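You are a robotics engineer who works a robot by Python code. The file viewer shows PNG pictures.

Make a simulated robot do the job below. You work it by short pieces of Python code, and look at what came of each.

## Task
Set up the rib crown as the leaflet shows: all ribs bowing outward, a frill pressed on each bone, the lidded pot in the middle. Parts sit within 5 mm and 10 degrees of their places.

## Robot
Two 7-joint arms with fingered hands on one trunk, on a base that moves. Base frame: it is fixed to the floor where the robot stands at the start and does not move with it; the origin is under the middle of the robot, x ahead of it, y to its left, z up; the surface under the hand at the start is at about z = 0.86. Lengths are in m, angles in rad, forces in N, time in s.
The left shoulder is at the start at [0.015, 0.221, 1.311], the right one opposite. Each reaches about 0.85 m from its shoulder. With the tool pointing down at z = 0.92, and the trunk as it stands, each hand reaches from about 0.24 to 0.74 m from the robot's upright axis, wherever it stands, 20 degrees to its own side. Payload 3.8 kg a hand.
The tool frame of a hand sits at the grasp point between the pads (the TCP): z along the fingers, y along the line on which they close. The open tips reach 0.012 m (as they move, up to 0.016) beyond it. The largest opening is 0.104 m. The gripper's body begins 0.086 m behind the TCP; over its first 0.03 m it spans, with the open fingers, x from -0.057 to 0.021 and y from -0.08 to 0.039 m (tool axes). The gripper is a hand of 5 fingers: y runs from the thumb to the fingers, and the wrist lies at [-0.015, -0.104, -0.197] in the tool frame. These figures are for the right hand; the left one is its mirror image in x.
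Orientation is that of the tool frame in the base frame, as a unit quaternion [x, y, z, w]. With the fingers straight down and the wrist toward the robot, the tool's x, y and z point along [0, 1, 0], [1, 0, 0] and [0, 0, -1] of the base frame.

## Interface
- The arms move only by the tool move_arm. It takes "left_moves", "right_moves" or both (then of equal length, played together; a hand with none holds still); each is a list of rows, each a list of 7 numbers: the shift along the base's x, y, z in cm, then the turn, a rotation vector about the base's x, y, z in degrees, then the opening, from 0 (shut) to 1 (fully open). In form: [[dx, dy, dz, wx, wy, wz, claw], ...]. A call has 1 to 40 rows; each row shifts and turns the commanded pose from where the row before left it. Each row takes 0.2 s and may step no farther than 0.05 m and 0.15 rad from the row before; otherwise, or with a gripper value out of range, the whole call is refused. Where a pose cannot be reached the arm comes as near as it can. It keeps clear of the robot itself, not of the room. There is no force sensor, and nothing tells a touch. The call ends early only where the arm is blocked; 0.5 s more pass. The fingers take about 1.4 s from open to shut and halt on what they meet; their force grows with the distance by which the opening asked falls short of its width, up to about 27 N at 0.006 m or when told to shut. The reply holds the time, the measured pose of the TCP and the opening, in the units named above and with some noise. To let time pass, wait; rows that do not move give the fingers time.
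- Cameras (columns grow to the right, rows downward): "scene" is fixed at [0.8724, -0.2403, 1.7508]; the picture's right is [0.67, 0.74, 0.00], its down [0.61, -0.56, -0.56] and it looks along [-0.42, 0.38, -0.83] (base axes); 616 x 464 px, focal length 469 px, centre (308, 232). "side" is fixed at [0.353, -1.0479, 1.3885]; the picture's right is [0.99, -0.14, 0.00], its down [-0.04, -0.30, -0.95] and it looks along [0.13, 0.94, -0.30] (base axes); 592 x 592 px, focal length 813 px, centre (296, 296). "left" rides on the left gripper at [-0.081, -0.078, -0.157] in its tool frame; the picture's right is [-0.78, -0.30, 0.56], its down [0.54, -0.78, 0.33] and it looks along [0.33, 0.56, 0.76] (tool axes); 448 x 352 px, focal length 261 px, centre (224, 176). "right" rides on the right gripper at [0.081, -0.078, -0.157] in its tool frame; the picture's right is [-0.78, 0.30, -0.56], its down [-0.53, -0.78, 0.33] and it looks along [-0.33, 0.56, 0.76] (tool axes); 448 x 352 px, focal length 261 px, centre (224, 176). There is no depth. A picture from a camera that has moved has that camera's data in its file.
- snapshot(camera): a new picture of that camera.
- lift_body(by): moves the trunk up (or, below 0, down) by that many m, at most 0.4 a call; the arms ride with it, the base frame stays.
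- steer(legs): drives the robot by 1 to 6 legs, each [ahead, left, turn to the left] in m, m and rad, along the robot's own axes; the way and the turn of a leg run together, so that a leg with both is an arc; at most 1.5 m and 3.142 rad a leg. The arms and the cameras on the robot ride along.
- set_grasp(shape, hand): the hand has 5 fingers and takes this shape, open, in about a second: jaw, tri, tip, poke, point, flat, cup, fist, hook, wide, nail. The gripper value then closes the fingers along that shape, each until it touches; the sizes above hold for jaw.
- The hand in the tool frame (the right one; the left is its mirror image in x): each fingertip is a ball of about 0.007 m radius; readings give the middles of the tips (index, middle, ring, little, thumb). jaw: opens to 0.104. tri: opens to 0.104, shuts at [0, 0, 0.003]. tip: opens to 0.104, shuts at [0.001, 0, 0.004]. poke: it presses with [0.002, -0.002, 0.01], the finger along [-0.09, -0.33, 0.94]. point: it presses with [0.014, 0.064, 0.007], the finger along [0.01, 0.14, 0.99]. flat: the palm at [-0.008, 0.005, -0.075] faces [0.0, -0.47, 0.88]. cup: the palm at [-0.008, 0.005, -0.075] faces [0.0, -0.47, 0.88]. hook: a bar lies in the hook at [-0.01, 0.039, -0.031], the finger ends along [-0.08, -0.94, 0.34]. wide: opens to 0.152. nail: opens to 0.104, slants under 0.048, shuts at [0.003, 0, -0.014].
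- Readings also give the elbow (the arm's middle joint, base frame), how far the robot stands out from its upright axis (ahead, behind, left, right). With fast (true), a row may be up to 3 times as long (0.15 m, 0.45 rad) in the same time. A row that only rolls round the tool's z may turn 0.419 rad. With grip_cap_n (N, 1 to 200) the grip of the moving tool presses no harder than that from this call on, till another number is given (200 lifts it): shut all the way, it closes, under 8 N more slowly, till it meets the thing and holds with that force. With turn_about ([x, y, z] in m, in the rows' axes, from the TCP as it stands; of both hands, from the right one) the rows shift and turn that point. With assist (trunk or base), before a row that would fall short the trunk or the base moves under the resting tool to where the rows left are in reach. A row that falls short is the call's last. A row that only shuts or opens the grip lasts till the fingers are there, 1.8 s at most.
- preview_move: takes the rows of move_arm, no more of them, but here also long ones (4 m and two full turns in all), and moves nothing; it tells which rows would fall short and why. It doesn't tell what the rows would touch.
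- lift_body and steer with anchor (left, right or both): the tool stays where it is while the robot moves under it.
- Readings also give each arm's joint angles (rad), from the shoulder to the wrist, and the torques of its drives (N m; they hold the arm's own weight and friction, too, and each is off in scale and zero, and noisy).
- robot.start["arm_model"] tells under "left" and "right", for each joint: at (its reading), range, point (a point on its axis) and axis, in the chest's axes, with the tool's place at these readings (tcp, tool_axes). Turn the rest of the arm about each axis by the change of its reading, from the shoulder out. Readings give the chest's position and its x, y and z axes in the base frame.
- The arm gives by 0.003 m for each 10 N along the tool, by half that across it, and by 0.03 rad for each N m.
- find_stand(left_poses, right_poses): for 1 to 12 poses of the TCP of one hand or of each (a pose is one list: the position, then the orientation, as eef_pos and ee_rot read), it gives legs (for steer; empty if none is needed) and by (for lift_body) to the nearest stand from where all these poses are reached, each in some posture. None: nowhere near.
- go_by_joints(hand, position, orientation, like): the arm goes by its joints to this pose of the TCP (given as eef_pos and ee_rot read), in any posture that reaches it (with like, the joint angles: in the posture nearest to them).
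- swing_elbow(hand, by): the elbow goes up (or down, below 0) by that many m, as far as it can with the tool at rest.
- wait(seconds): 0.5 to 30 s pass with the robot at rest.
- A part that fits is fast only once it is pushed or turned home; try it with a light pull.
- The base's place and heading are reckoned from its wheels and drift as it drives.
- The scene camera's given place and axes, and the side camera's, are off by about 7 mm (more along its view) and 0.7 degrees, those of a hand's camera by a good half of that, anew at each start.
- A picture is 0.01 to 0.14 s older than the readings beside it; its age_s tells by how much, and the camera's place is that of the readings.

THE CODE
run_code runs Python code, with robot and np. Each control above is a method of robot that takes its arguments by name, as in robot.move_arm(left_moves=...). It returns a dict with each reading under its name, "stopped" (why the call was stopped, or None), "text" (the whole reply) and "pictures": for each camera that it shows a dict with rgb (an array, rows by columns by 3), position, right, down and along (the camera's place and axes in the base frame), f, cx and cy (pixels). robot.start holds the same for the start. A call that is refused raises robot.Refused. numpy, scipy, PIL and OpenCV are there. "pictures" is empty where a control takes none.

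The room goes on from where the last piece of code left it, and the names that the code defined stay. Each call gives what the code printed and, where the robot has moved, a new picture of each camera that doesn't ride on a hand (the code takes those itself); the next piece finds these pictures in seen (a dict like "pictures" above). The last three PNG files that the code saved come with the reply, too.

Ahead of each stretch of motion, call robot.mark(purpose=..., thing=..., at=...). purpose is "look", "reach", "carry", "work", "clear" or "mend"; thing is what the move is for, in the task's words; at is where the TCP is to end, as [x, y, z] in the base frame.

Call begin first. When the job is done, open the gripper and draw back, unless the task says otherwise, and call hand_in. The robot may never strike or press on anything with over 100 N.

Request:
begin()

```text
The code runs in /workdir/runs/start0.
t: 0.0
left_eef_pos: [0.4306, 0.376, 1.1921]
left_ee_rot: [0.707, 0.708, 0.0, 0.0]
left_grip_width: 0.1038
left_shape: jaw
left_fingertips: [[-0.0066, 0.0578, 0.0024], [0.011, 0.0589, 0.0041], [0.0277, 0.0601, 0.0002], [0.0431, 0.0565, -0.0187], [-0.0003, -0.0593, 0.0023]]
left_joint angles: [0.272, 1.134, 0.215, 2.094, 1.121, -1.599, 0.384]
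left_joint torques: [8.58, 9.69, 6.86, 1.36, -0.31, 0.77, -0.06]
left_elbow: [0.0754, 0.4887, 1.2075]
right_eef_pos: [0.4958, 0.0446, 1.1922]
right_ee_rot: [0.707, 0.707, 0.0, -0.001]
right_grip_width: 0.1036
right_shape: jaw
right_fingertips: [[0.0062, 0.0579, 0.0019], [-0.011, 0.0589, 0.0037], [-0.028, 0.0597, -0.0003], [-0.0428, 0.0574, -0.0192], [-0.0003, -0.0589, 0.0023]]
right_joint angles: [1.381, 0.232, -1.131, 1.682, -2.388, 1.778, -1.974]
right_joint torques: [15.13, 0.16, 5.0, 1.34, -0.52, -0.16, 0.02]
right_elbow: [0.3009, -0.2613, 1.2634]
trunk travel left (down, up): [-0.381, 0.075]
robot x, y, heading: [0.0009, 0.0007, 0.002]
stands out: [0.571, 0.316, 0.564, 0.329]
chest position: [-0.0249, 0.0005, 1.3106]
chest axes: [[0.9999, 0.0, -0.0165], [0.0, 1.0, -0.0001], [0.0165, 0.0001, 0.9999]]
at 0 s; pictures: scene, side
```

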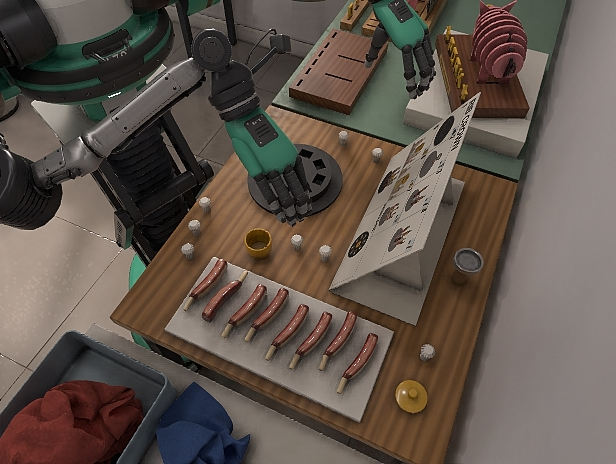

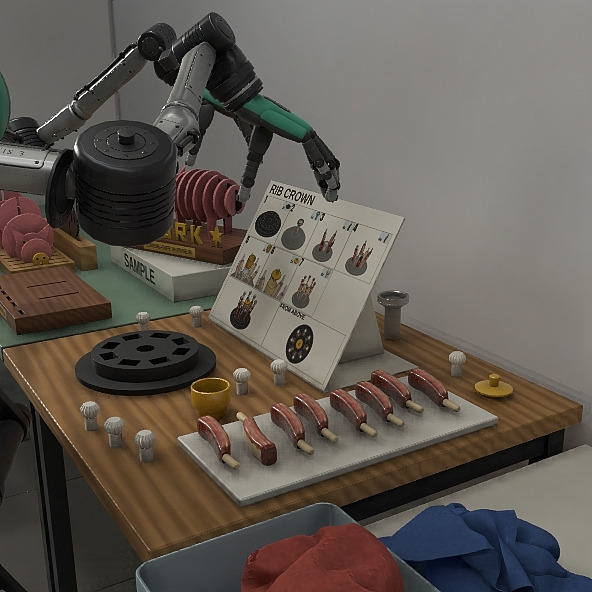

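```python
from PIL import Image
import os
print(os.getcwd())
print(robot.start.keys())
def sv(a,name,s=1,box=None):
    im=Image.fromarray(a)
    if box: im=im.crop(box)
    if s!=1: im=im.resize((int(im.width*s),int(im.height*s)),Image.LANCZOS)
    im.save(name)
P={}
for c in ['scene','side','left','right']:
    r=robot.snapshot(camera=c)
    P[c]=r['pictures'][c]
    print(c,{k:v for k,v in P[c].items() if k!='rgb'})
sv(P['left']['rgb'],'left.png',2)
sv(P['right']['rgb'],'right.png',2)
sv(P['side']['rgb'],'leaf.png',5,(200,170,420,400))
print(robot.start['arm_model'])
```

```text
/workdir/runs/start0
dict_keys(['stopped', 'text', 't', 'left_eef_pos', 'left_ee_rot', 'left_grip_width', 'left_shape', 'left_fingertips', 'left_joint angles', 'left_joint torques', 'left_elbow', 'right_eef_pos', 'right_ee_rot', 'right_grip_width', 'right_shape', 'right_fingertips', 'right_joint angles', 'right_joint torques', 'right_elbow', 'trunk travel left (down, up)', 'robot x, y, heading', 'stands out', 'chest position', 'chest axes', 'pictures', 'arm_model'])
scene {'position': array([ 0.8724, -0.2403,  1.7508]), 'right': array([0.6748, 0.738 , 0.    ]), 'down': array([ 0.6095, -0.5572, -0.564 ]), 'along': array([-0.4162,  0.3805, -0.8258]), 'f': 469.3, 'cx': 308.0, 'cy': 232.0, 'age_s': 0.063}
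side {'position': array([ 0.353 , -1.0479,  1.3885]), 'right': array([ 0.9907, -0.1363,  0.    ]), 'down': array([-0.0412, -0.2992, -0.9533]), 'along': array([ 0.13  ,  0.9444, -0.302 ]), 'f': 813.3, 'cx': 296.0, 'cy': 296.0, 'age_s': 0.052}
left {'position': array([0.3511, 0.294 , 1.3504]), 'right': array([-0.2957, -0.7755, -0.5579]), 'down': array([-0.7763,  0.5354, -0.3329]), 'along': array([ 0.5569,  0.3346, -0.7603]), 'f': 261.3, 'cx': 224.0, 'cy': 176.0, 'age_s': 0.04}
right {'position': array([0.4176, 0.1256, 1.3473]), 'right': array([ 0.2973, -0.7763,  0.556 ]), 'down': array([-0.777 , -0.5351, -0.3317]), 'along': array([ 0.555 , -0.3333, -0.7622]), 'f': 261.3, 'cx': 224.0, 'cy': 176.0, 'age_s': 0.04}
{'left': {'at': [0.27245, 1.13446, 0.2145, 2.09387, 1.12085, -1.59925, 0.38397], 'range': [[-1.15192, 2.96706], [-0.40143, 2.56563], [-2.56563, 2.56563], [0.03491, 2.51327], [-2.86234, 2.86234], [-2.00713, 2.00713], [-3.00197, 3.00197]], 'point': [[0.0398, 0.1519, 0.0003], [0.0398, 0.2209, 0.0003], [0.0497, 0.3003, -0.0354], [0.0993, 0.4883, -0.1053], [0.1902, 0.4735, -0.0469], [0.3493, 0.3899, 0.0852], [0.3831, 0.3899, 0.0418]], 'axis': [[0.0, -1.0, -0.0001], [0.963, 0.0, 0.2693], [-0.1138, -0.9063, 0.407], [0.4435, -0.4129, -0.7955], [-0.7133, 0.3748, -0.5922], [-0.2958, -0.927, -0.2305], [-0.6149, 0.0001, 0.7886]], 'slides': [False, False, False, False, False, False, False], 'tcp': [0.457, 0.3749, -0.1103], 'tool_axes': [[0.0004, 1.0, 0.0002], [0.9999, -0.0004, 0.0165], [0.0165, 0.0002, -0.9999]]}, 'right': {'at': [1.38143, 0.23195, -1.13028, 1.6825, -2.38761, 1.77762, -1.97309], 'range': [[-1.15192, 2.96706], [-0.40143, 2.56563], [-2.56563, 2.56563], [0.03491, 2.51327], [-2.86234, 2.86234], [-2.00713, 2.00713], [-3.00197, 3.00197]], 'point': [[0.0398, -0.1522, 0.0002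], [0.0398, -0.2213, 0.0002], [0.1235, -0.2414, -0.0158], [0.3273, -0.2623, -0.042], [0.3748, -0.1717, -0.0044], [0.4141, 0.0292, 0.0843], [0.4479, 0.0292, 0.0409]], 'axis': [[0.0, -1.0, -0.0001], [-0.1881, 0.0001, -0.9821], [0.9559, -0.2298, -0.1831], [0.074, -0.415, 0.9068], [0.1761, 0.9004, 0.3978], [-0.7258, 0.3917, -0.5654], [0.6146, 0.0002, -0.7888]], 'slides': [False, False, False, False, False, False, False], 'tcp': [0.5217, 0.0442, -0.1112], 'tool_axes': [[0.0001, 1.0, 0.0003], [0.9999, -0.0001, 0.0161], [0.0161, 0.0003, -0.9999]]}}
at 0 s; pictures: left.png, right.png, leaf.png
```

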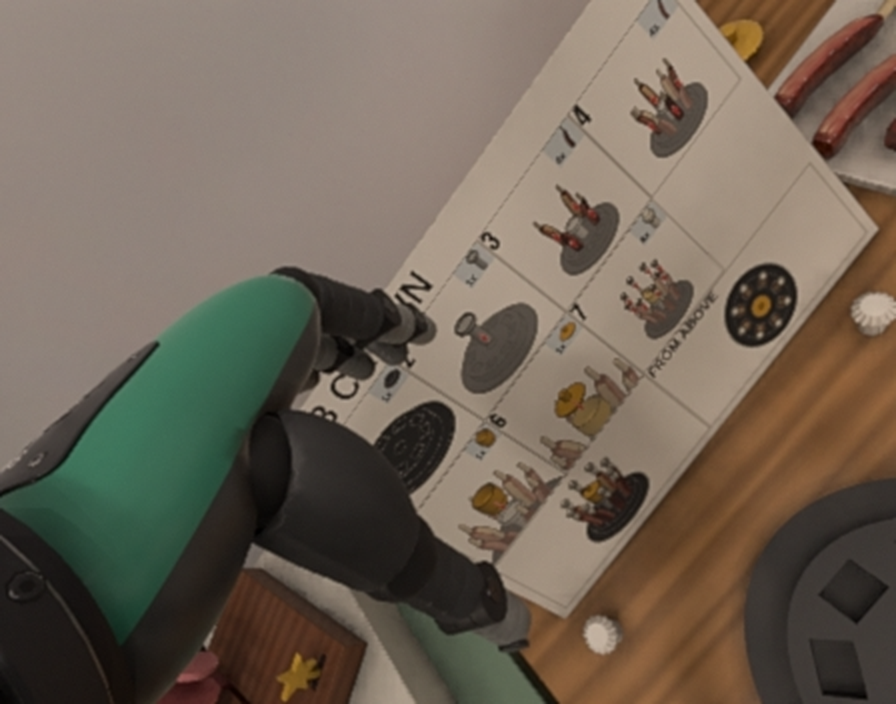

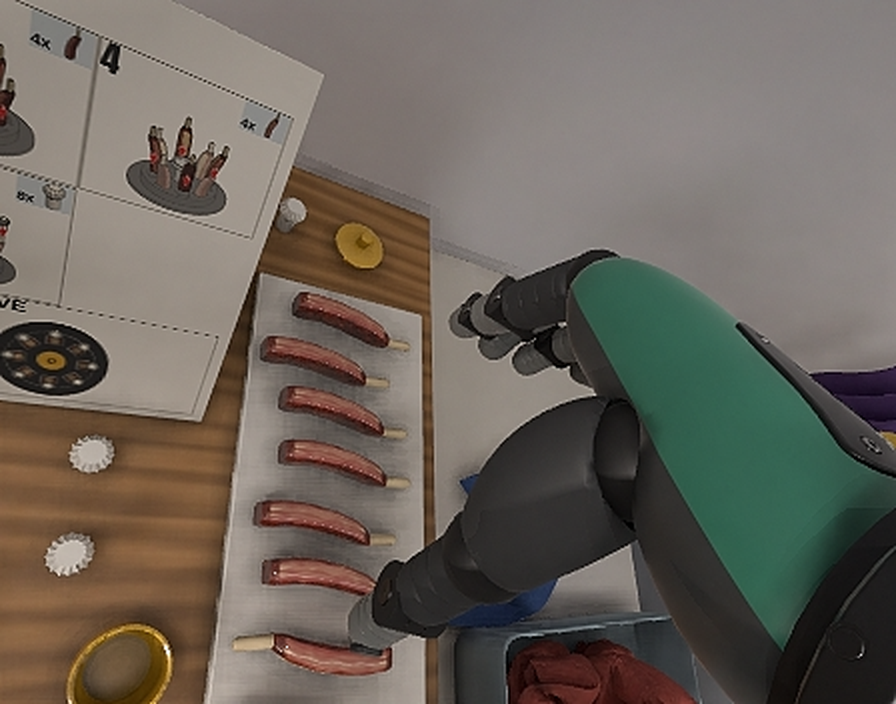

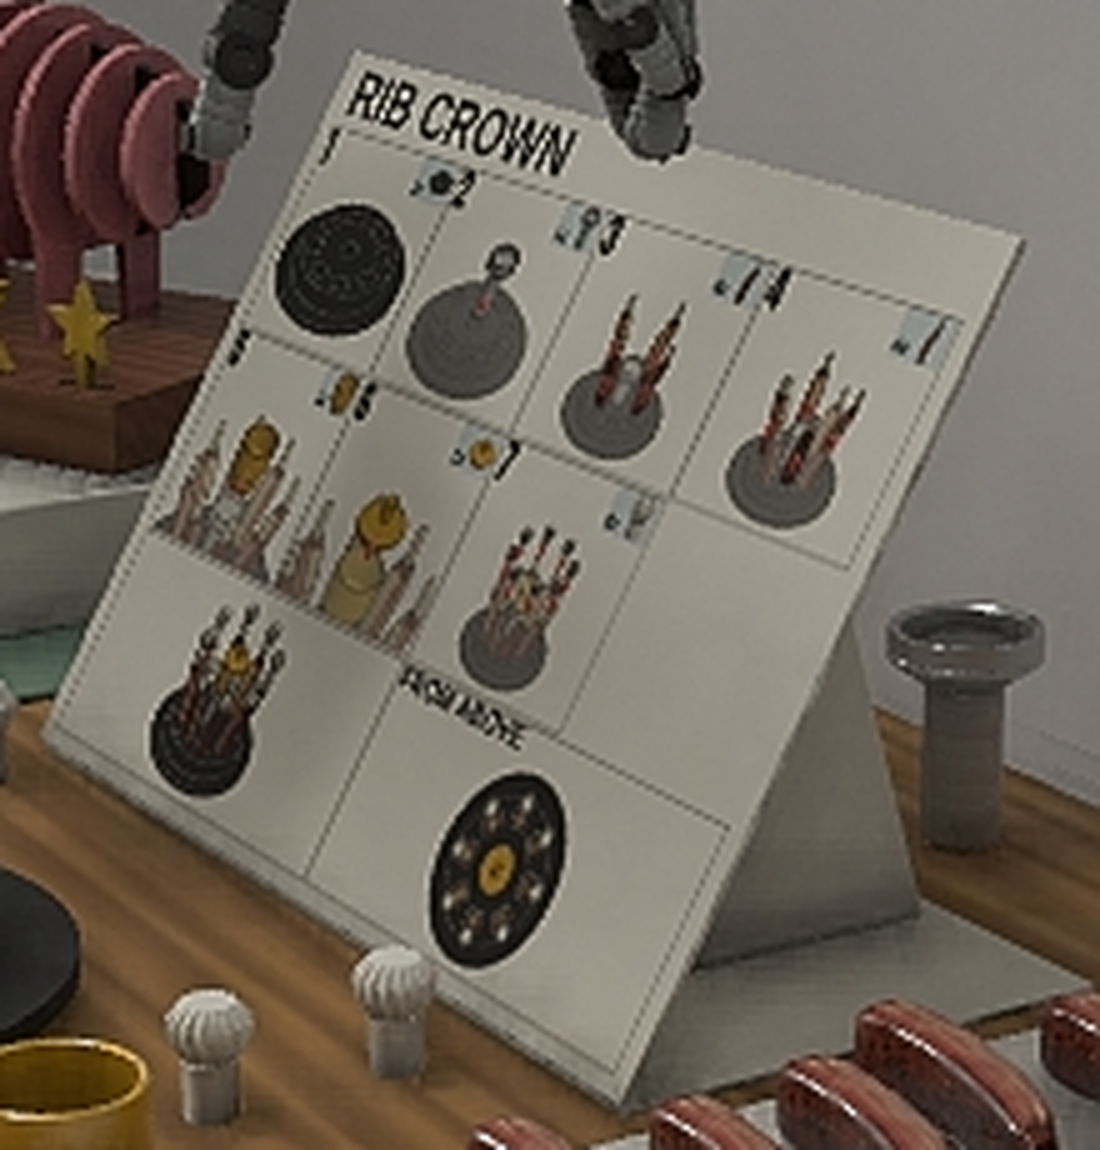

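```python
def avg(c,n=8):
    ps=[robot.snapshot(camera=c)['pictures'][c] for i in range(n)]
    p=dict(ps[0]); p['rgb']=np.mean([q['rgb'].astype(float) for q in ps],0).round().astype(np.uint8)
    for k in ['position','right','down','along']:
        p[k]=np.mean([q[k] for q in ps],0)
    return p
P0={c:avg(c,12) for c in ['scene','side','left','right']}
import pickle
pickle.dump(P0,open('P0.pkl','wb'))
def gam(a,g=0.7): return (255*(a/255.)**g).astype(np.uint8)
sv(gam(P0['side']['rgb']),'a.png',5,(60,290,300,480))
sv(gam(P0['side']['rgb']),'b.png',4,(170,330,530,510))
sv(gam(P0['scene']['rgb']),'c.png',4,(150,110,500,430))
print(robot.snapshot(camera='side')['t'] if 't' in robot.snapshot(camera='side') else None)
```

```text
None
at 0 s; pictures: a.png, b.png, c.png
```

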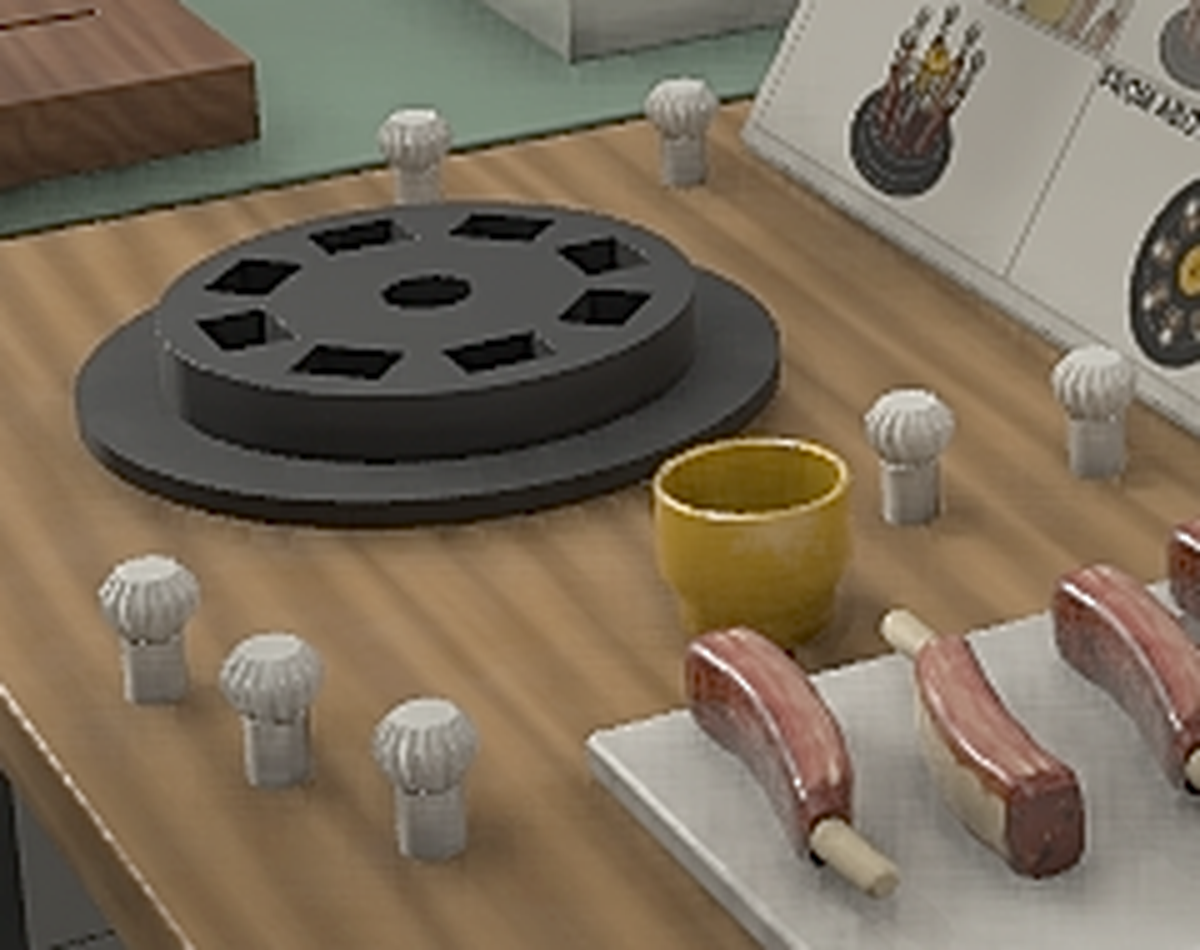

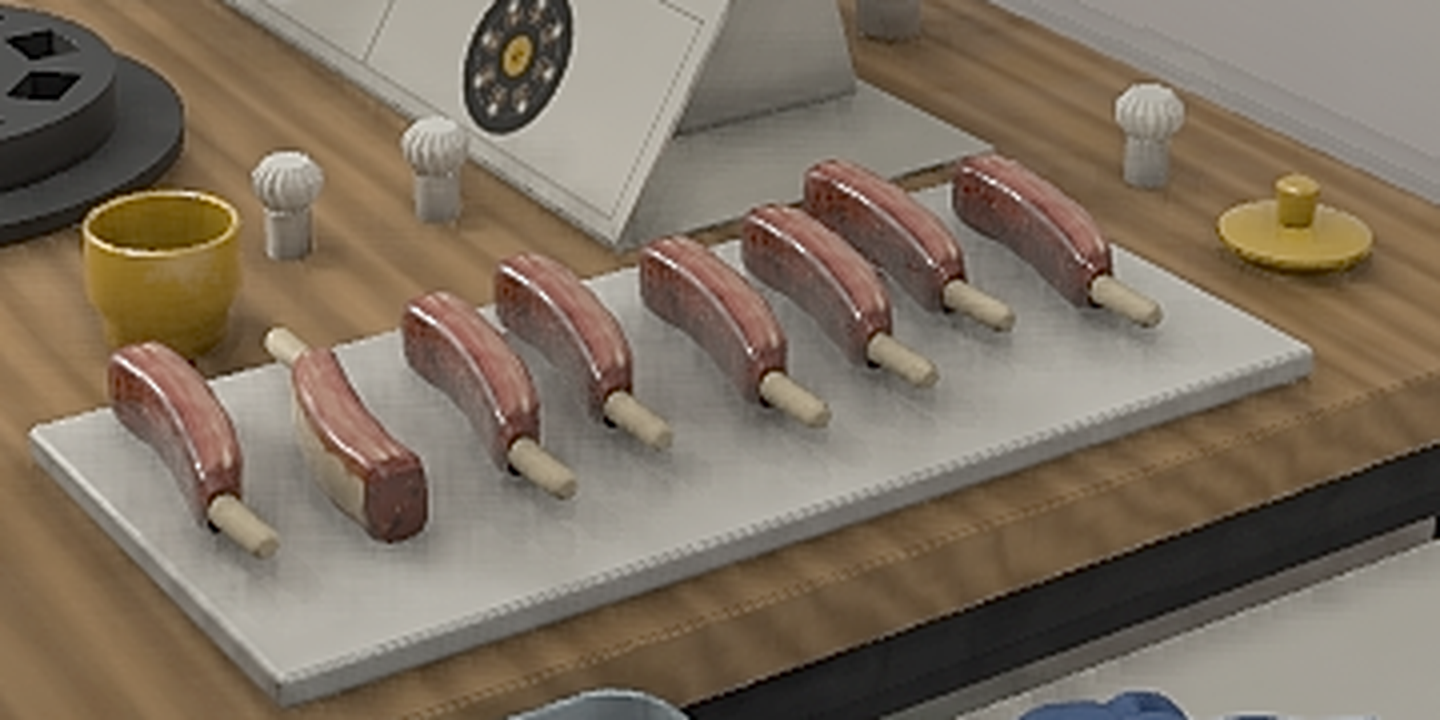

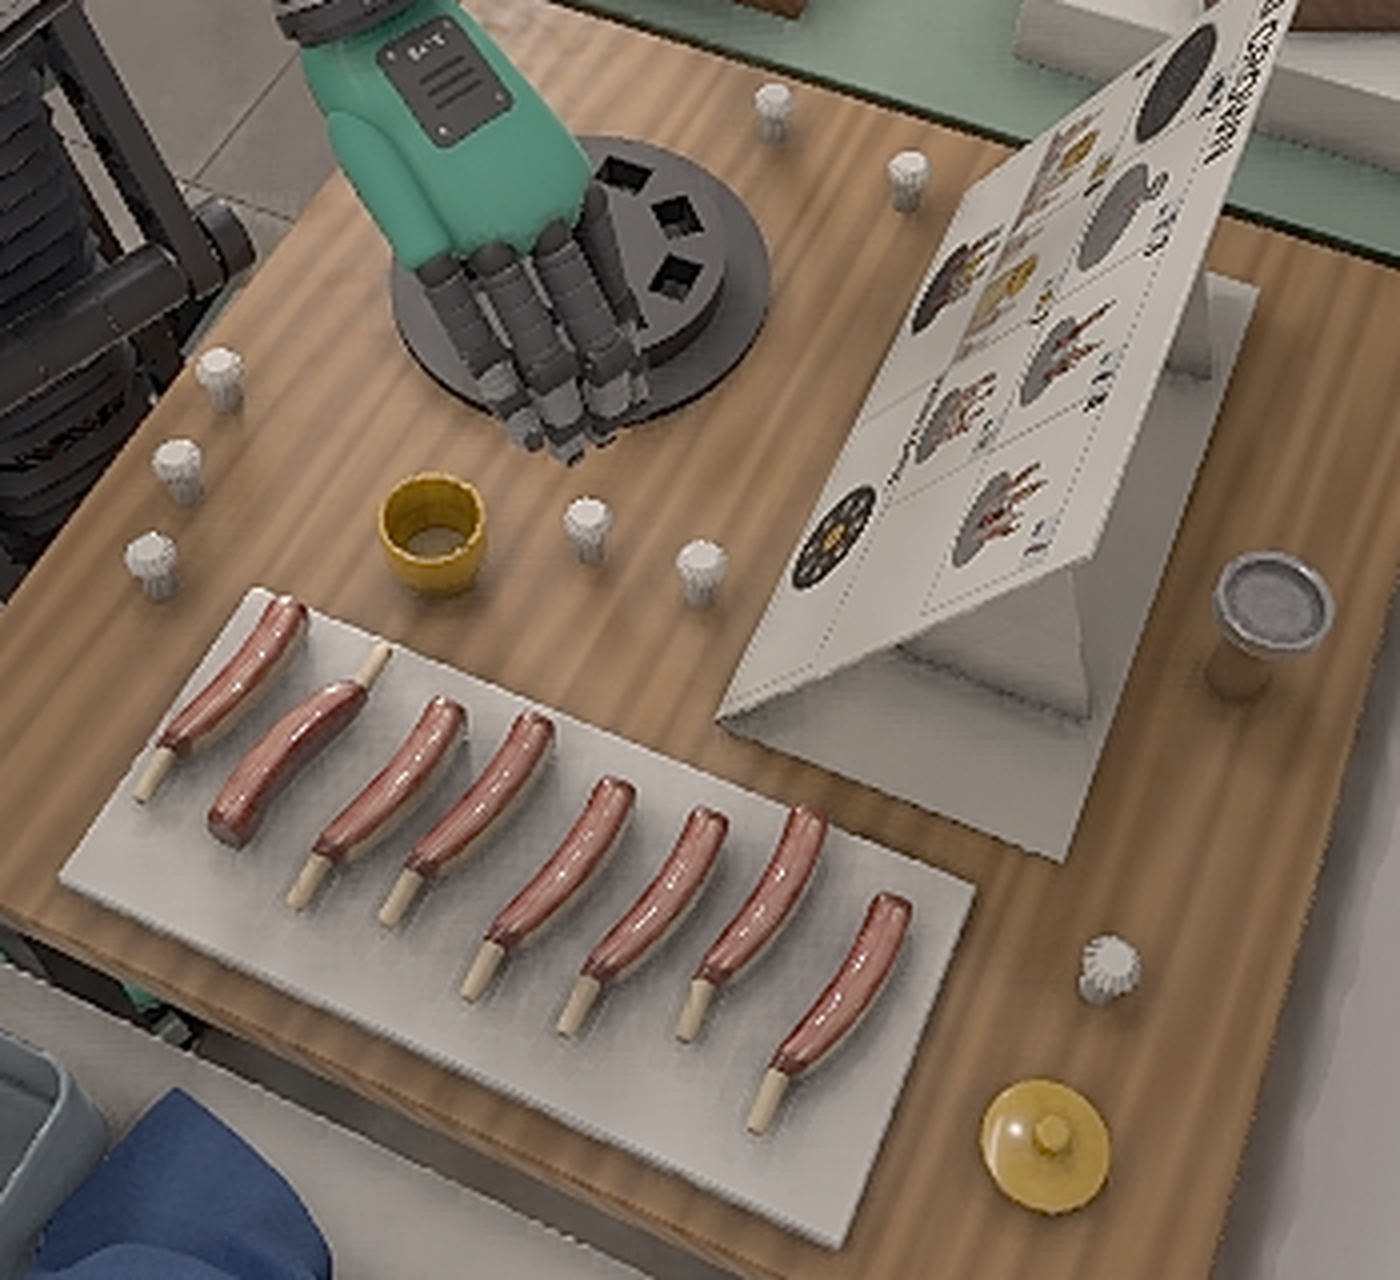

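```python
import cv2
def ray(p,u,v):
    d=p['along']+p['right']*(u-p['cx'])/p['f']+p['down']*(v-p['cy'])/p['f']
    return d/np.linalg.norm(d)
def onz(p,u,v,z):
    d=ray(p,u,v); return p['position']+d*(z-p['position'][2])/d[2]
def proj(p,X):
    X=np.asarray(X,float)-p['position']
    z=X@p['along']
    return np.stack([p['cx']+p['f']*(X@p['right'])/z,p['cy']+p['f']*(X@p['down'])/z],-1)
def tri(obs):
    A=np.zeros((3,3));b=np.zeros(3)
    for p,u,v in obs:
        d=ray(p,u,v);M=np.eye(3)-np.outer(d,d);A+=M;b+=M@p['position']
    X=np.linalg.solve(A,b)
    return X,[np.round(proj(p,X)-[u,v],1) for p,u,v in obs]
S,D,L,R=P0['scene'],P0['side'],P0['left'],P0['right']
def sd(u,v): return (D,200+u/5,170+v/5)
def sc(u,v): return (S,150+u/4,110+v/4)
BL=tri([sd(42,740),sc(968,187),(L,568/2,617/2)]);BR=tri([sd(622,1110),sc(718,718),(L,879/2,230/2),(R,202/2,421/2)]);TR=tri([sd(1025,238),sc(1088,555),(R,324/2,75/2)])
print(BL,BR,TR)
BL,BR,TR=BL[0],BR[0],TR[0];TL=BL+TR-BR
def rect(p,O,U,V,w,h):
    uu,vv=np.meshgrid(np.linspace(0,1,w),np.linspace(0,1,h))
    X=O+uu[...,None]*U+vv[...,None]*V
    q=proj(p,X).astype(np.float32)-0.5
    return cv2.remap(p['rgb'],q[...,0],q[...,1],cv2.INTER_CUBIC)
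print(np.linalg.norm(TR-TL),np.linalg.norm(BL-TL))
w=1500;h=int(w*np.linalg.norm(BL-TL)/np.linalg.norm(TR-TL))
sv(gam(rect(L,TL,TR-TL,BL-TL,w,h)),'a.png')
sv(gam(rect(R,TL,TR-TL,BL-TL,w,h)),'b.png')
sv(gam(rect(D,TL,TR-TL,BL-TL,w,h)),'c.png')
```

```text
(array([0.39274702, 0.49339   , 0.85646637]), [array([2. , 0.3]), array([-0. , -0.6]), array([1. , 1.6])]) (array([0.56099722, 0.10775194, 0.85783711]), [array([2.5, 0.4]), array([ 0.4, -1.2]), array([2. , 0.9]), array([ 0.1, -0. ])]) (array([0.69690958, 0.16635742, 1.12043614]), [array([3. , 0.5]), array([-0.1, -3. ]), array([-0.1,  2.5])])
0.4207454316178328 0.30143825744532105
at 0 s; pictures: a.png, b.png, c.png
```

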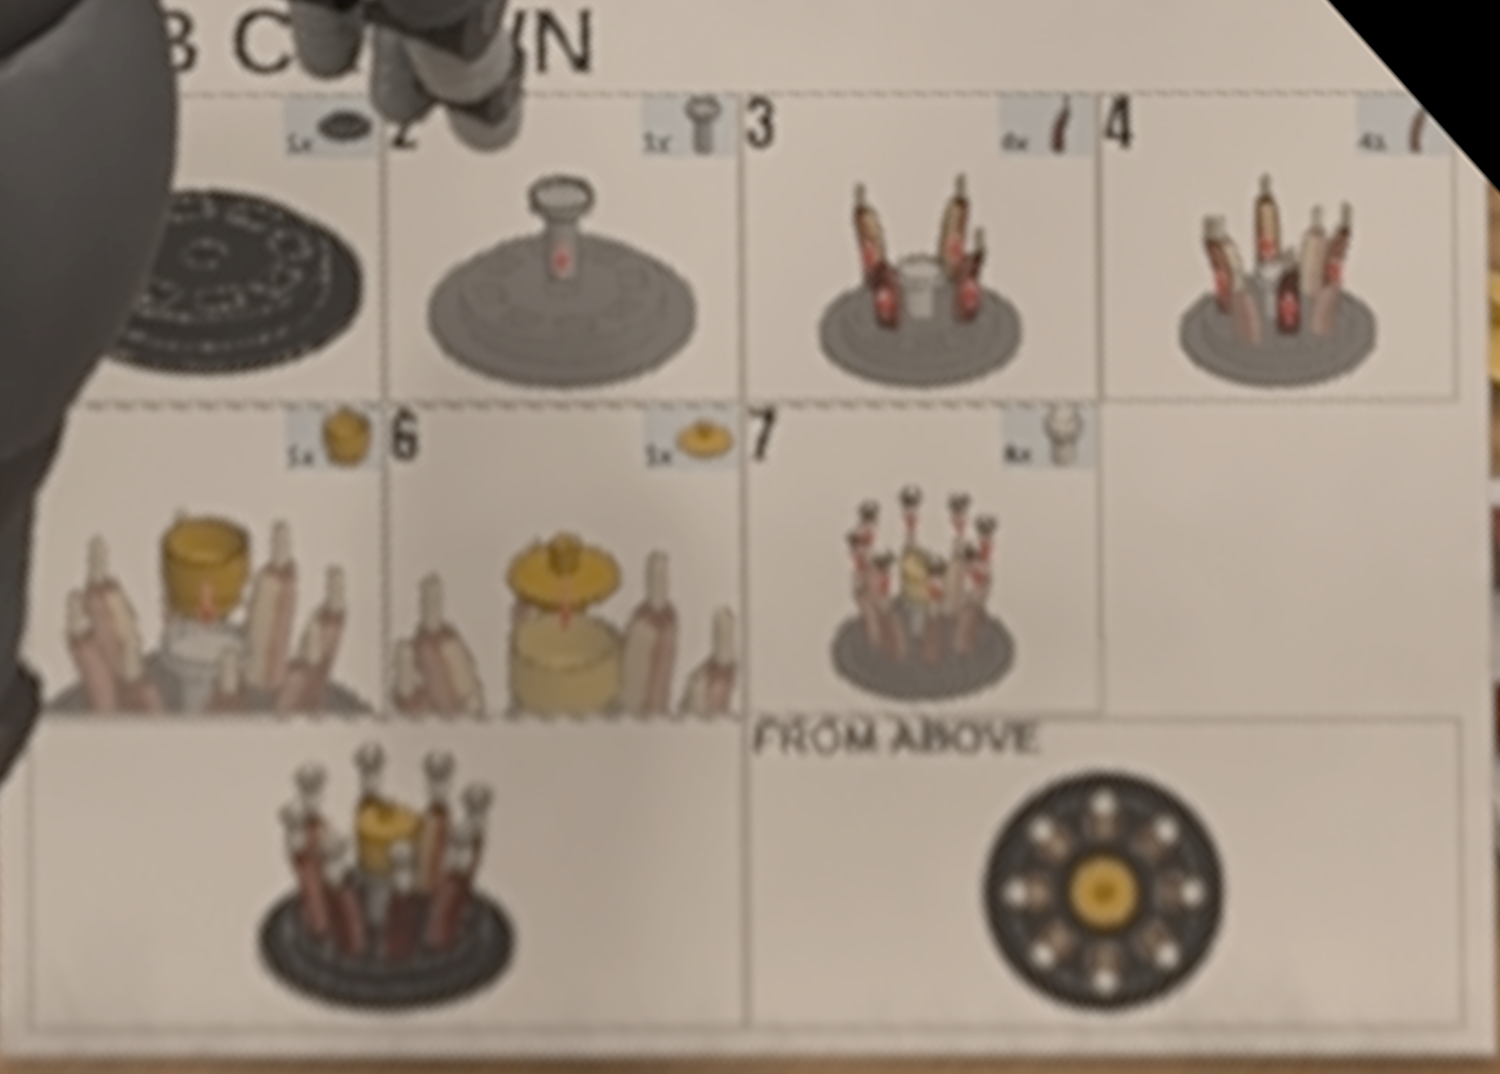

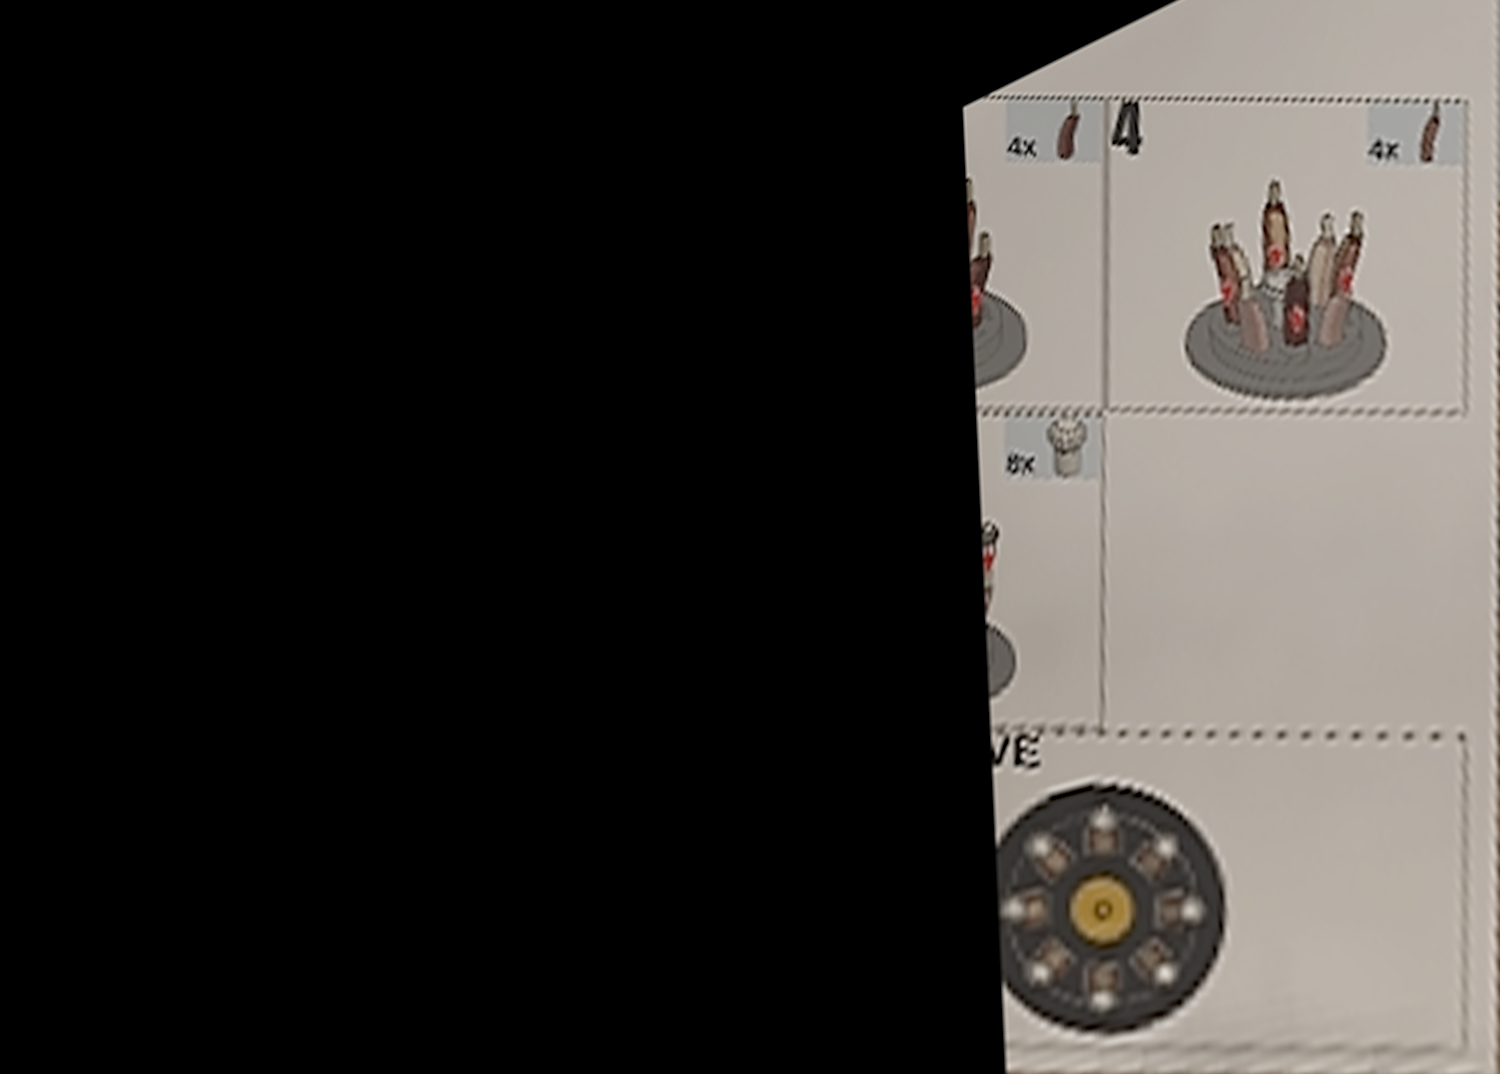

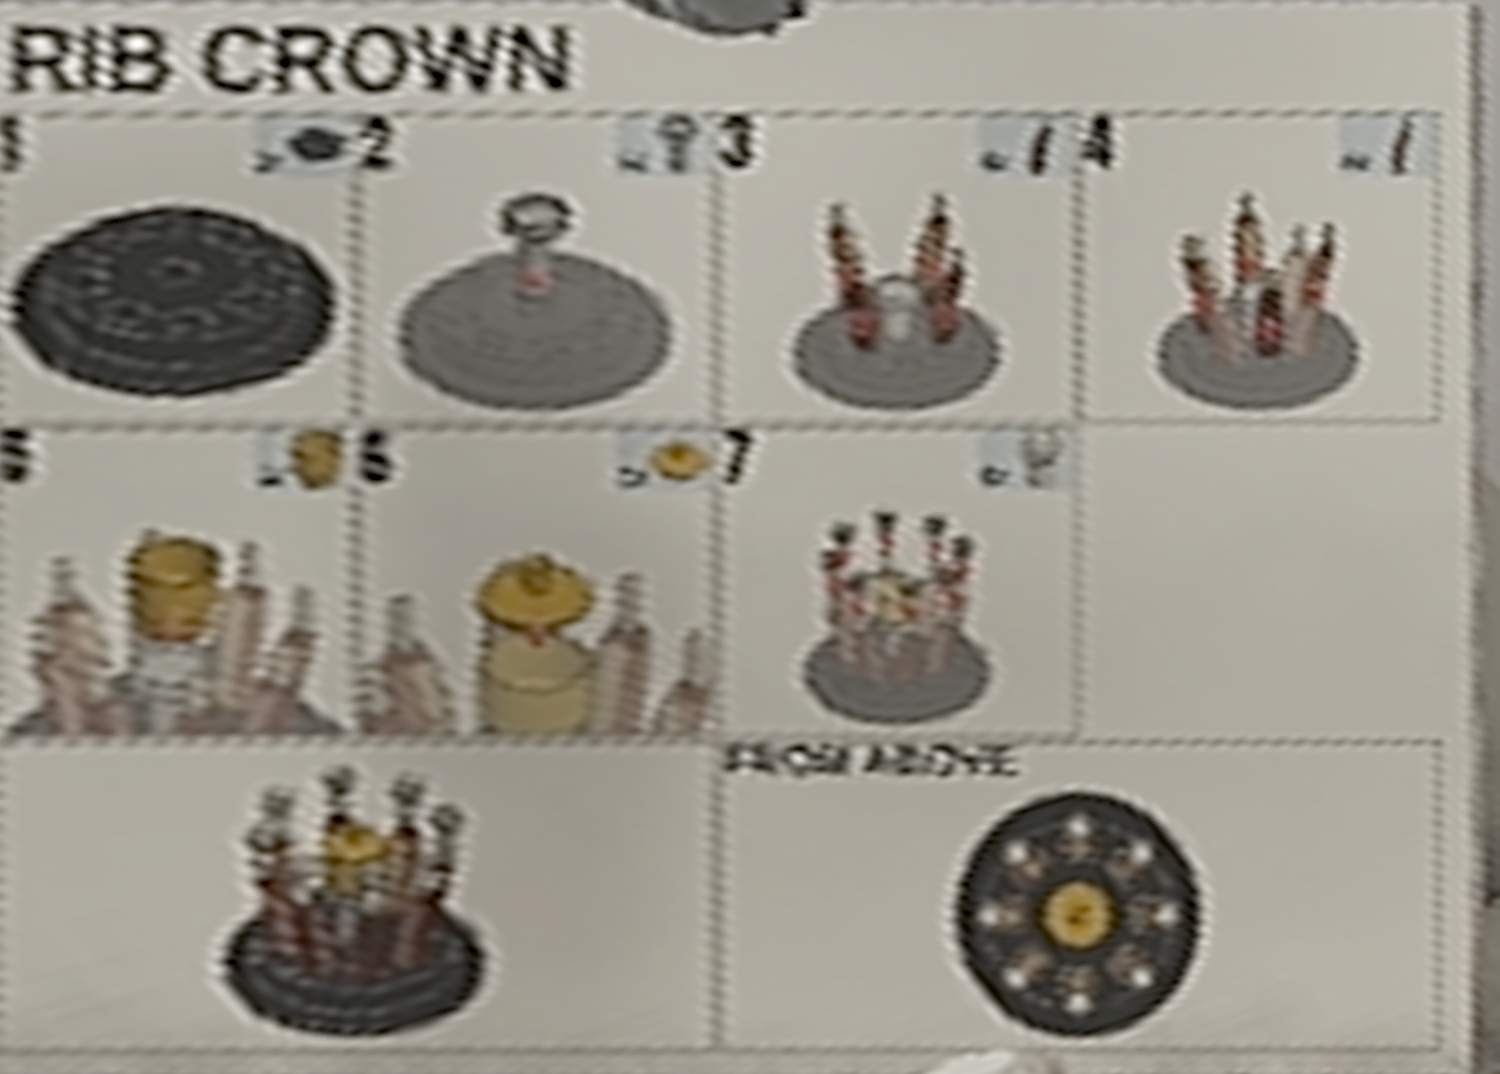

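```python
def sa(u,v): return (D,60+u/5,290+v/5)
def sb(u,v): return (D,170+u/4,330+v/4)
def rr(u,v): return (R,u/2,v/2)
def ll(u,v): return (L,u/2,v/2)
np.set_printoptions(precision=4,suppress=True,linewidth=160)
F={'f0':[sa(150,570),sc(220,362)],'f1':[sa(273,647),sc(177,454)],'f2':[sa(425,714),sc(151,549)],
'f3':[sa(910,401),sc(587,511),rr(67,553)],'f4':[sa(1095,358),sc(702,556),rr(91,453),ll(877,312)],'f5':[sa(415,118),sc(775,96)],'f6':[sa(682,87),sc(909,164),ll(598,637)],
'f7':[sb(1150,92),sc(1112,955),rr(294,208)],'lid':[sb(1297,183),sc(1053,1132),rr(367,237)],'pot':[sa(752,478),sc(432,517),rr(120,672)],'stand':[sd(966,625),sc(1275,599)],
'b0':[sb(30,431),sc(253,587)],'b1':[sb(281,683),sc(60,877)],'b2':[sb(1312,351),sc(838,1246),rr(422,315)],'b3':[sc(975,885),rr(260,274)],
'lb':[sb(993,149),sc(1063,860)]}
for k,o in F.items(): print(k,*tri(o))
def zoom(p,box,s,name,g=0.7,pts=None,step=10,lines=None):
    a=gam(p['rgb'],g)
    im=np.array(Image.fromarray(a).crop(box).resize((int((box[2]-box[0])*s),int((box[3]-box[1])*s)),Image.BICUBIC))
    if step:
      for u in range((box[0]//step+1)*step,box[2],step):
        cv2.line(im,(int((u-box[0])*s),0),(int((u-box[0])*s),8),(0,255,255),1);cv2.putText(im,str(u),(int((u-box[0])*s)-12,20),0,0.38,(0,255,255),1)
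      for v in range((box[1]//step+1)*step,box[3],step):
        cv2.line(im,(0,int((v-box[1])*s)),(8,int((v-box[1])*s)),(0,255,255),1);cv2.putText(im,str(v),(10,int((v-box[1])*s)+4),0,0.38,(0,255,255),1)
    if pts is not None:
        for q in np.reshape(proj(p,pts),(-1,2)):
            cv2.circle(im,(int((q[0]-box[0])*s*16-8),int((q[1]-box[1])*s*16-8)),24,(0,255,0),-1,cv2.LINE_AA,4)
    if lines is not None:
        for l in lines:
            q=(proj(p,l)-box[:2])*s-0.5
            cv2.polylines(im,[(q*16).astype(np.int32)],False,(0,255,0),1,cv2.LINE_AA,4)
    if name: Image.fromarray(im).save(name)
    return im
zoom(R,(100,130,240,350),6,'a.png')
zoom(D,(70,320,225,400),10,'b.png',g=0.5)
zoom(D,(370,280,530,410),9,'c.png')
```

```text
f0 [0.2083 0.0402 0.8902] [array([1.4, 1.1]), array([-0.4, -1. ])]
f1 [ 0.2468 -0.0163  0.8911] [array([1.4, 1. ]), array([-0.4, -0.9])]
f2 [ 0.2898 -0.0629  0.8914] [array([1.6, 1.1]), array([-0.5, -1.1])]
f3 [0.4313 0.1322 0.8904] [array([0.9, 1.4]), array([ 0.9, -1.7]), array([2., 1.])]
f4 [0.4943 0.1598 0.8896] [array([1.7, 1.7]), array([ 1. , -2.1]), array([0.9, 0.3]), array([ 1.7, -0.1])]
f5 [0.268  0.4362 0.8885] [array([1.8, 1.4]), array([-0.6, -1.6])]
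f6 [0.3693 0.46   0.8885] [array([2. , 1.4]), array([ 0.8, -2.1]), array([2.5, 0.7])]
f7 [0.7878 0.1466 0.8941] [array([1.9, 1.5]), array([ 0.5, -2.8]), array([1. , 0.6])]
lid [0.8218 0.0664 0.8859] [array([2.7, 1.5]), array([ 0.6, -3.4]), array([0.9, 0.8])]
pot [0.3803 0.0637 0.897 ] [array([1.4, 1.6]), array([ 0.7, -1.7]), array([1.5, 1. ])]
stand [0.7268 0.3301 0.9393] [array([2.7, 1.3]), array([-1. , -2.5])]
b0 [ 0.3308 -0.03    0.8645] [array([1.4, 0.9]), array([-0.4, -1. ])]
b1 [ 0.4046 -0.2018  0.8651] [array([1.6, 0.9]), array([-0.3, -1. ])]
b2 [ 0.7892 -0.0374  0.8673] [array([3. , 1.1]), array([ 0.7, -2.9]), array([0.5, 0.8])]
b3 [0.7184 0.1374 0.8583] [array([ 1.1, -0.4]), array([0.5, 1. ])]
lb [0.7344 0.1805 0.8586] [array([2.7, 1.1]), array([-0.8, -2.2])]
at 0 s; pictures: a.png, b.png, c.png
```

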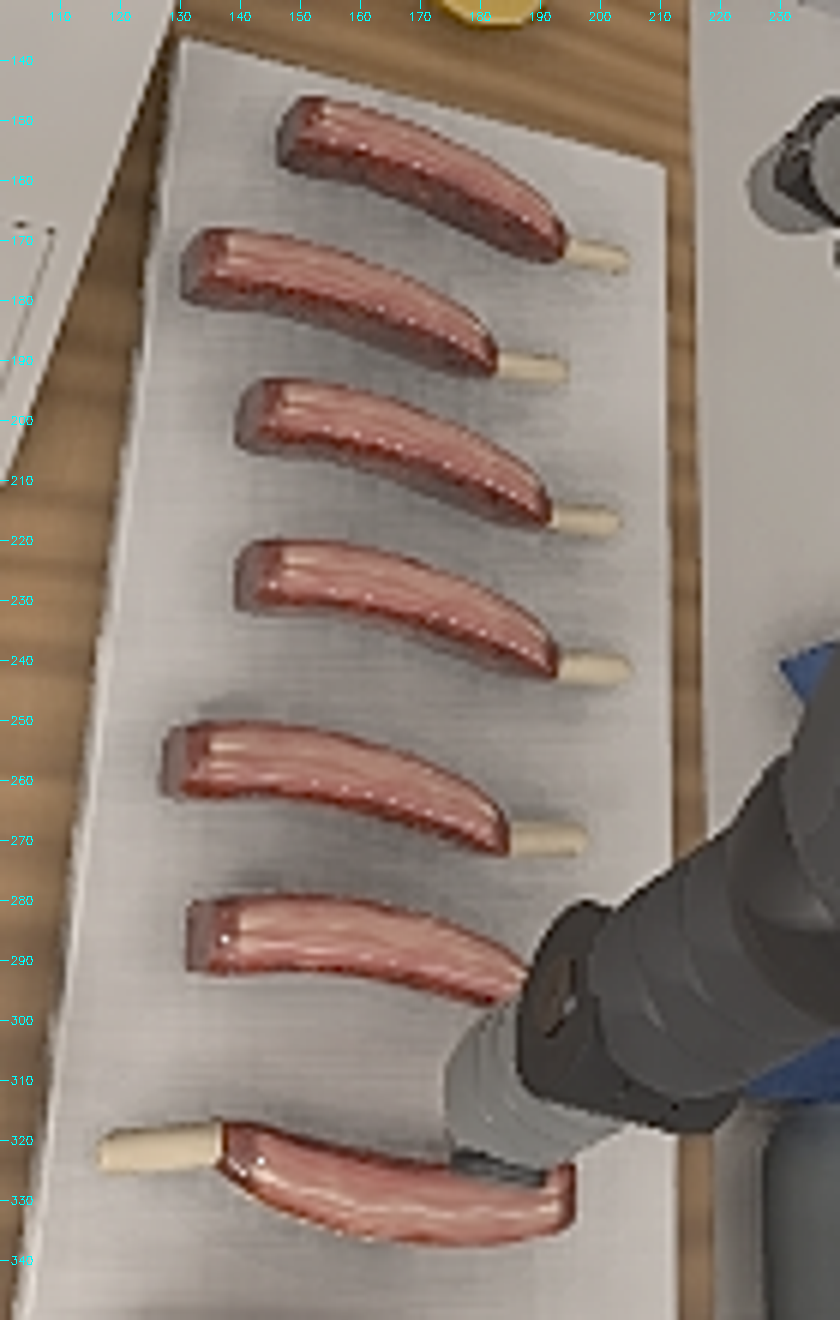

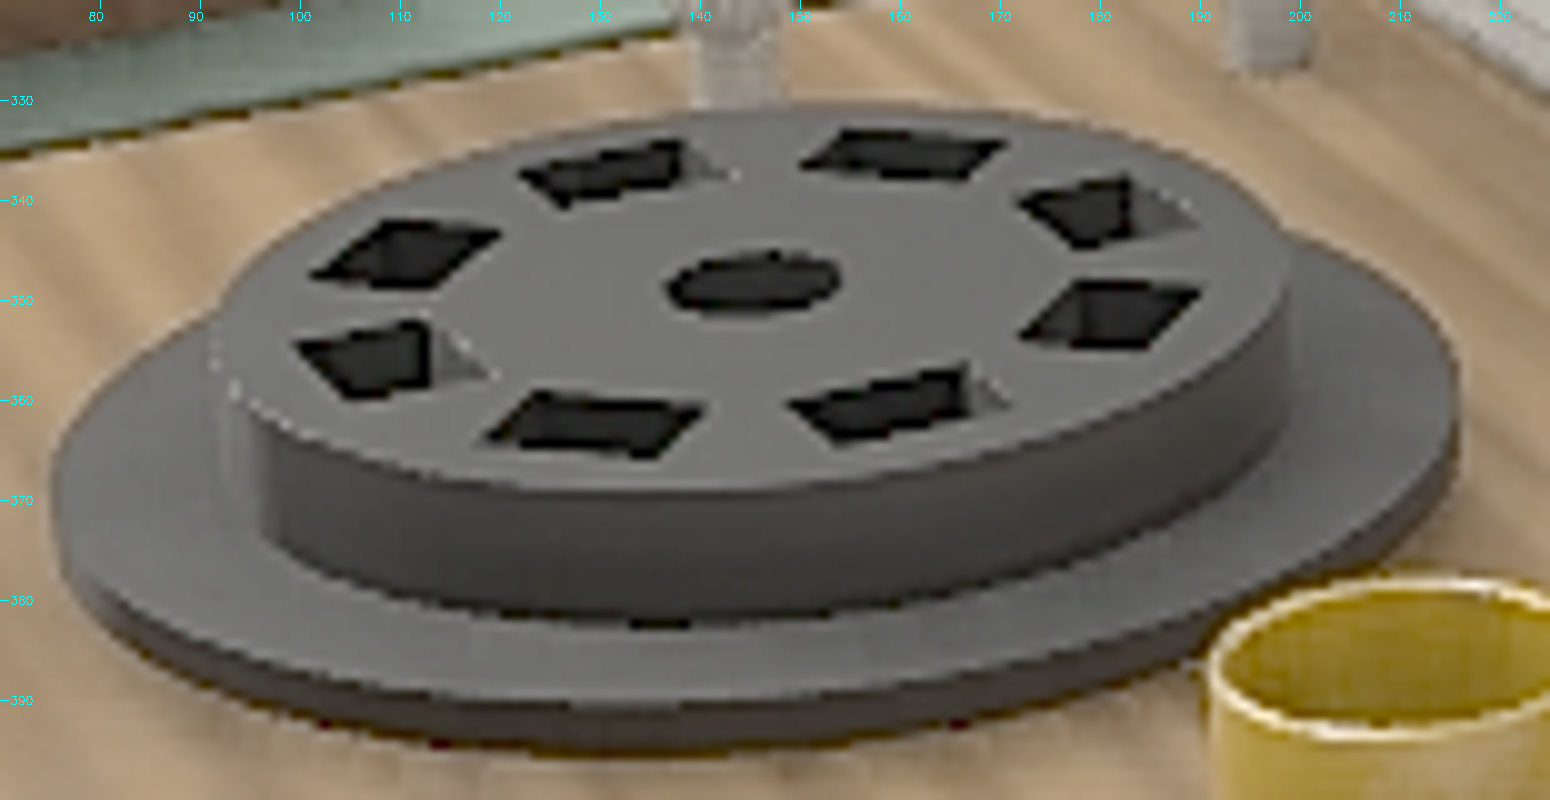

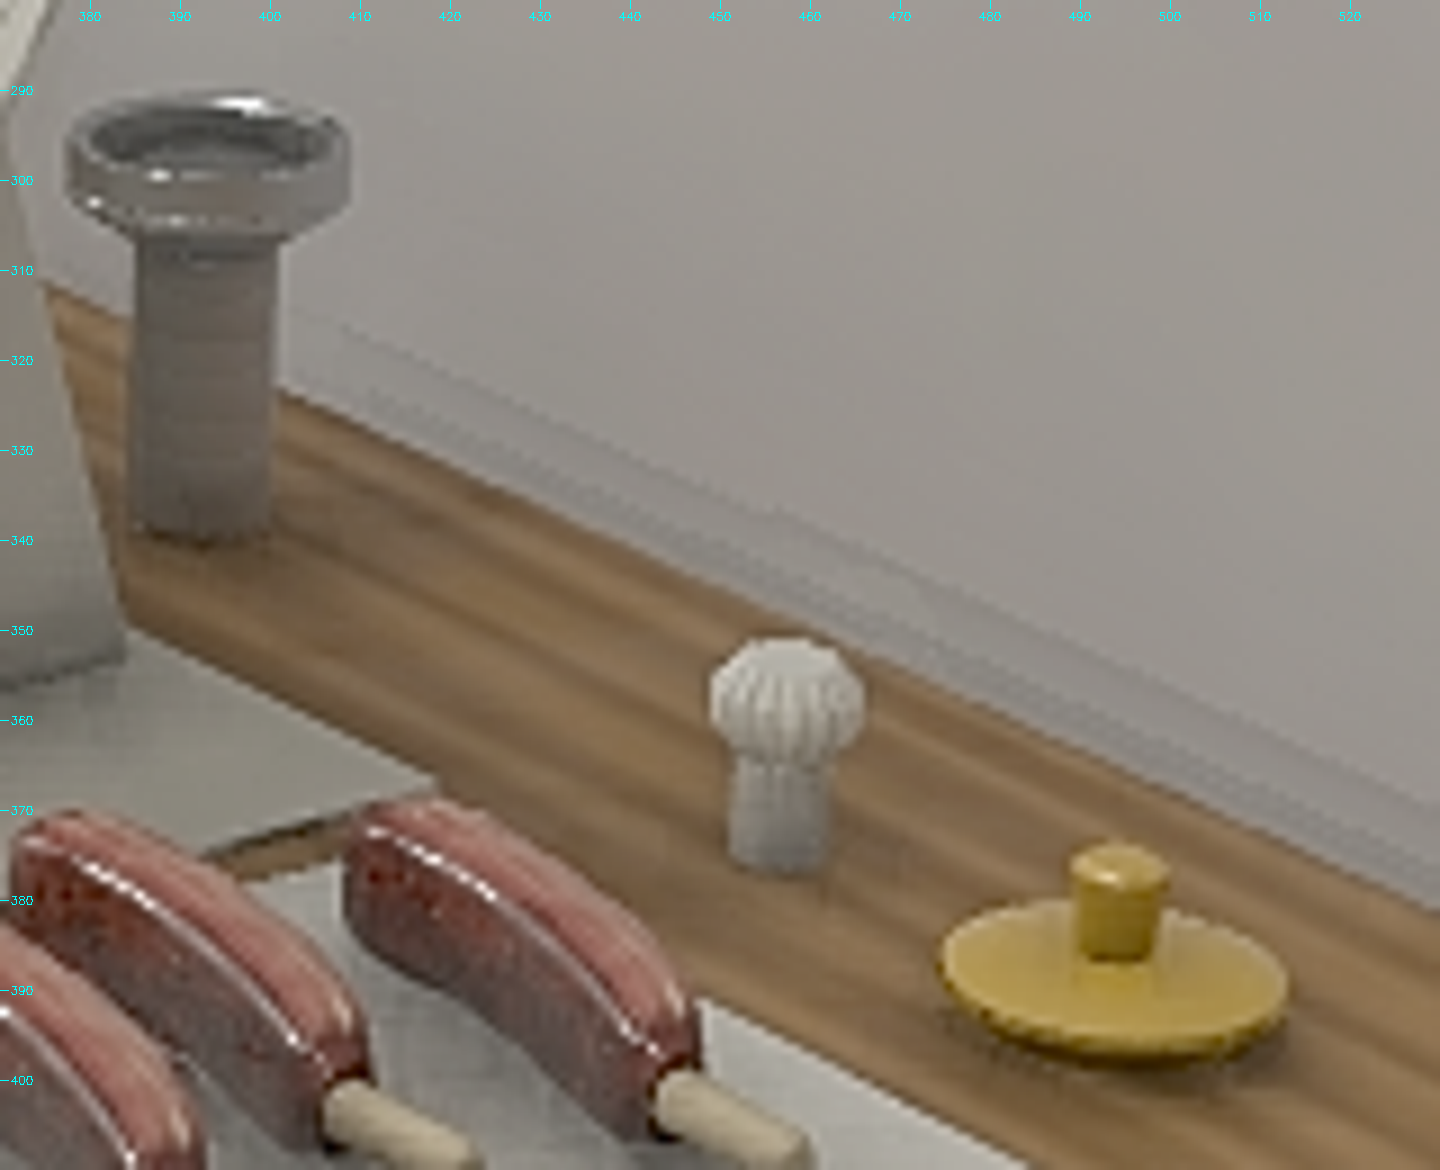

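```python
zoom(L,(360,230,448,352),9,'a.png',g=0.5)
zoom(S,(240,135,350,225),12,'b.png',g=0.5)
zoom(S,(160,240,400,430),6,'c.png')
```

```text
at 0 s; pictures: a.png, b.png, c.png
```

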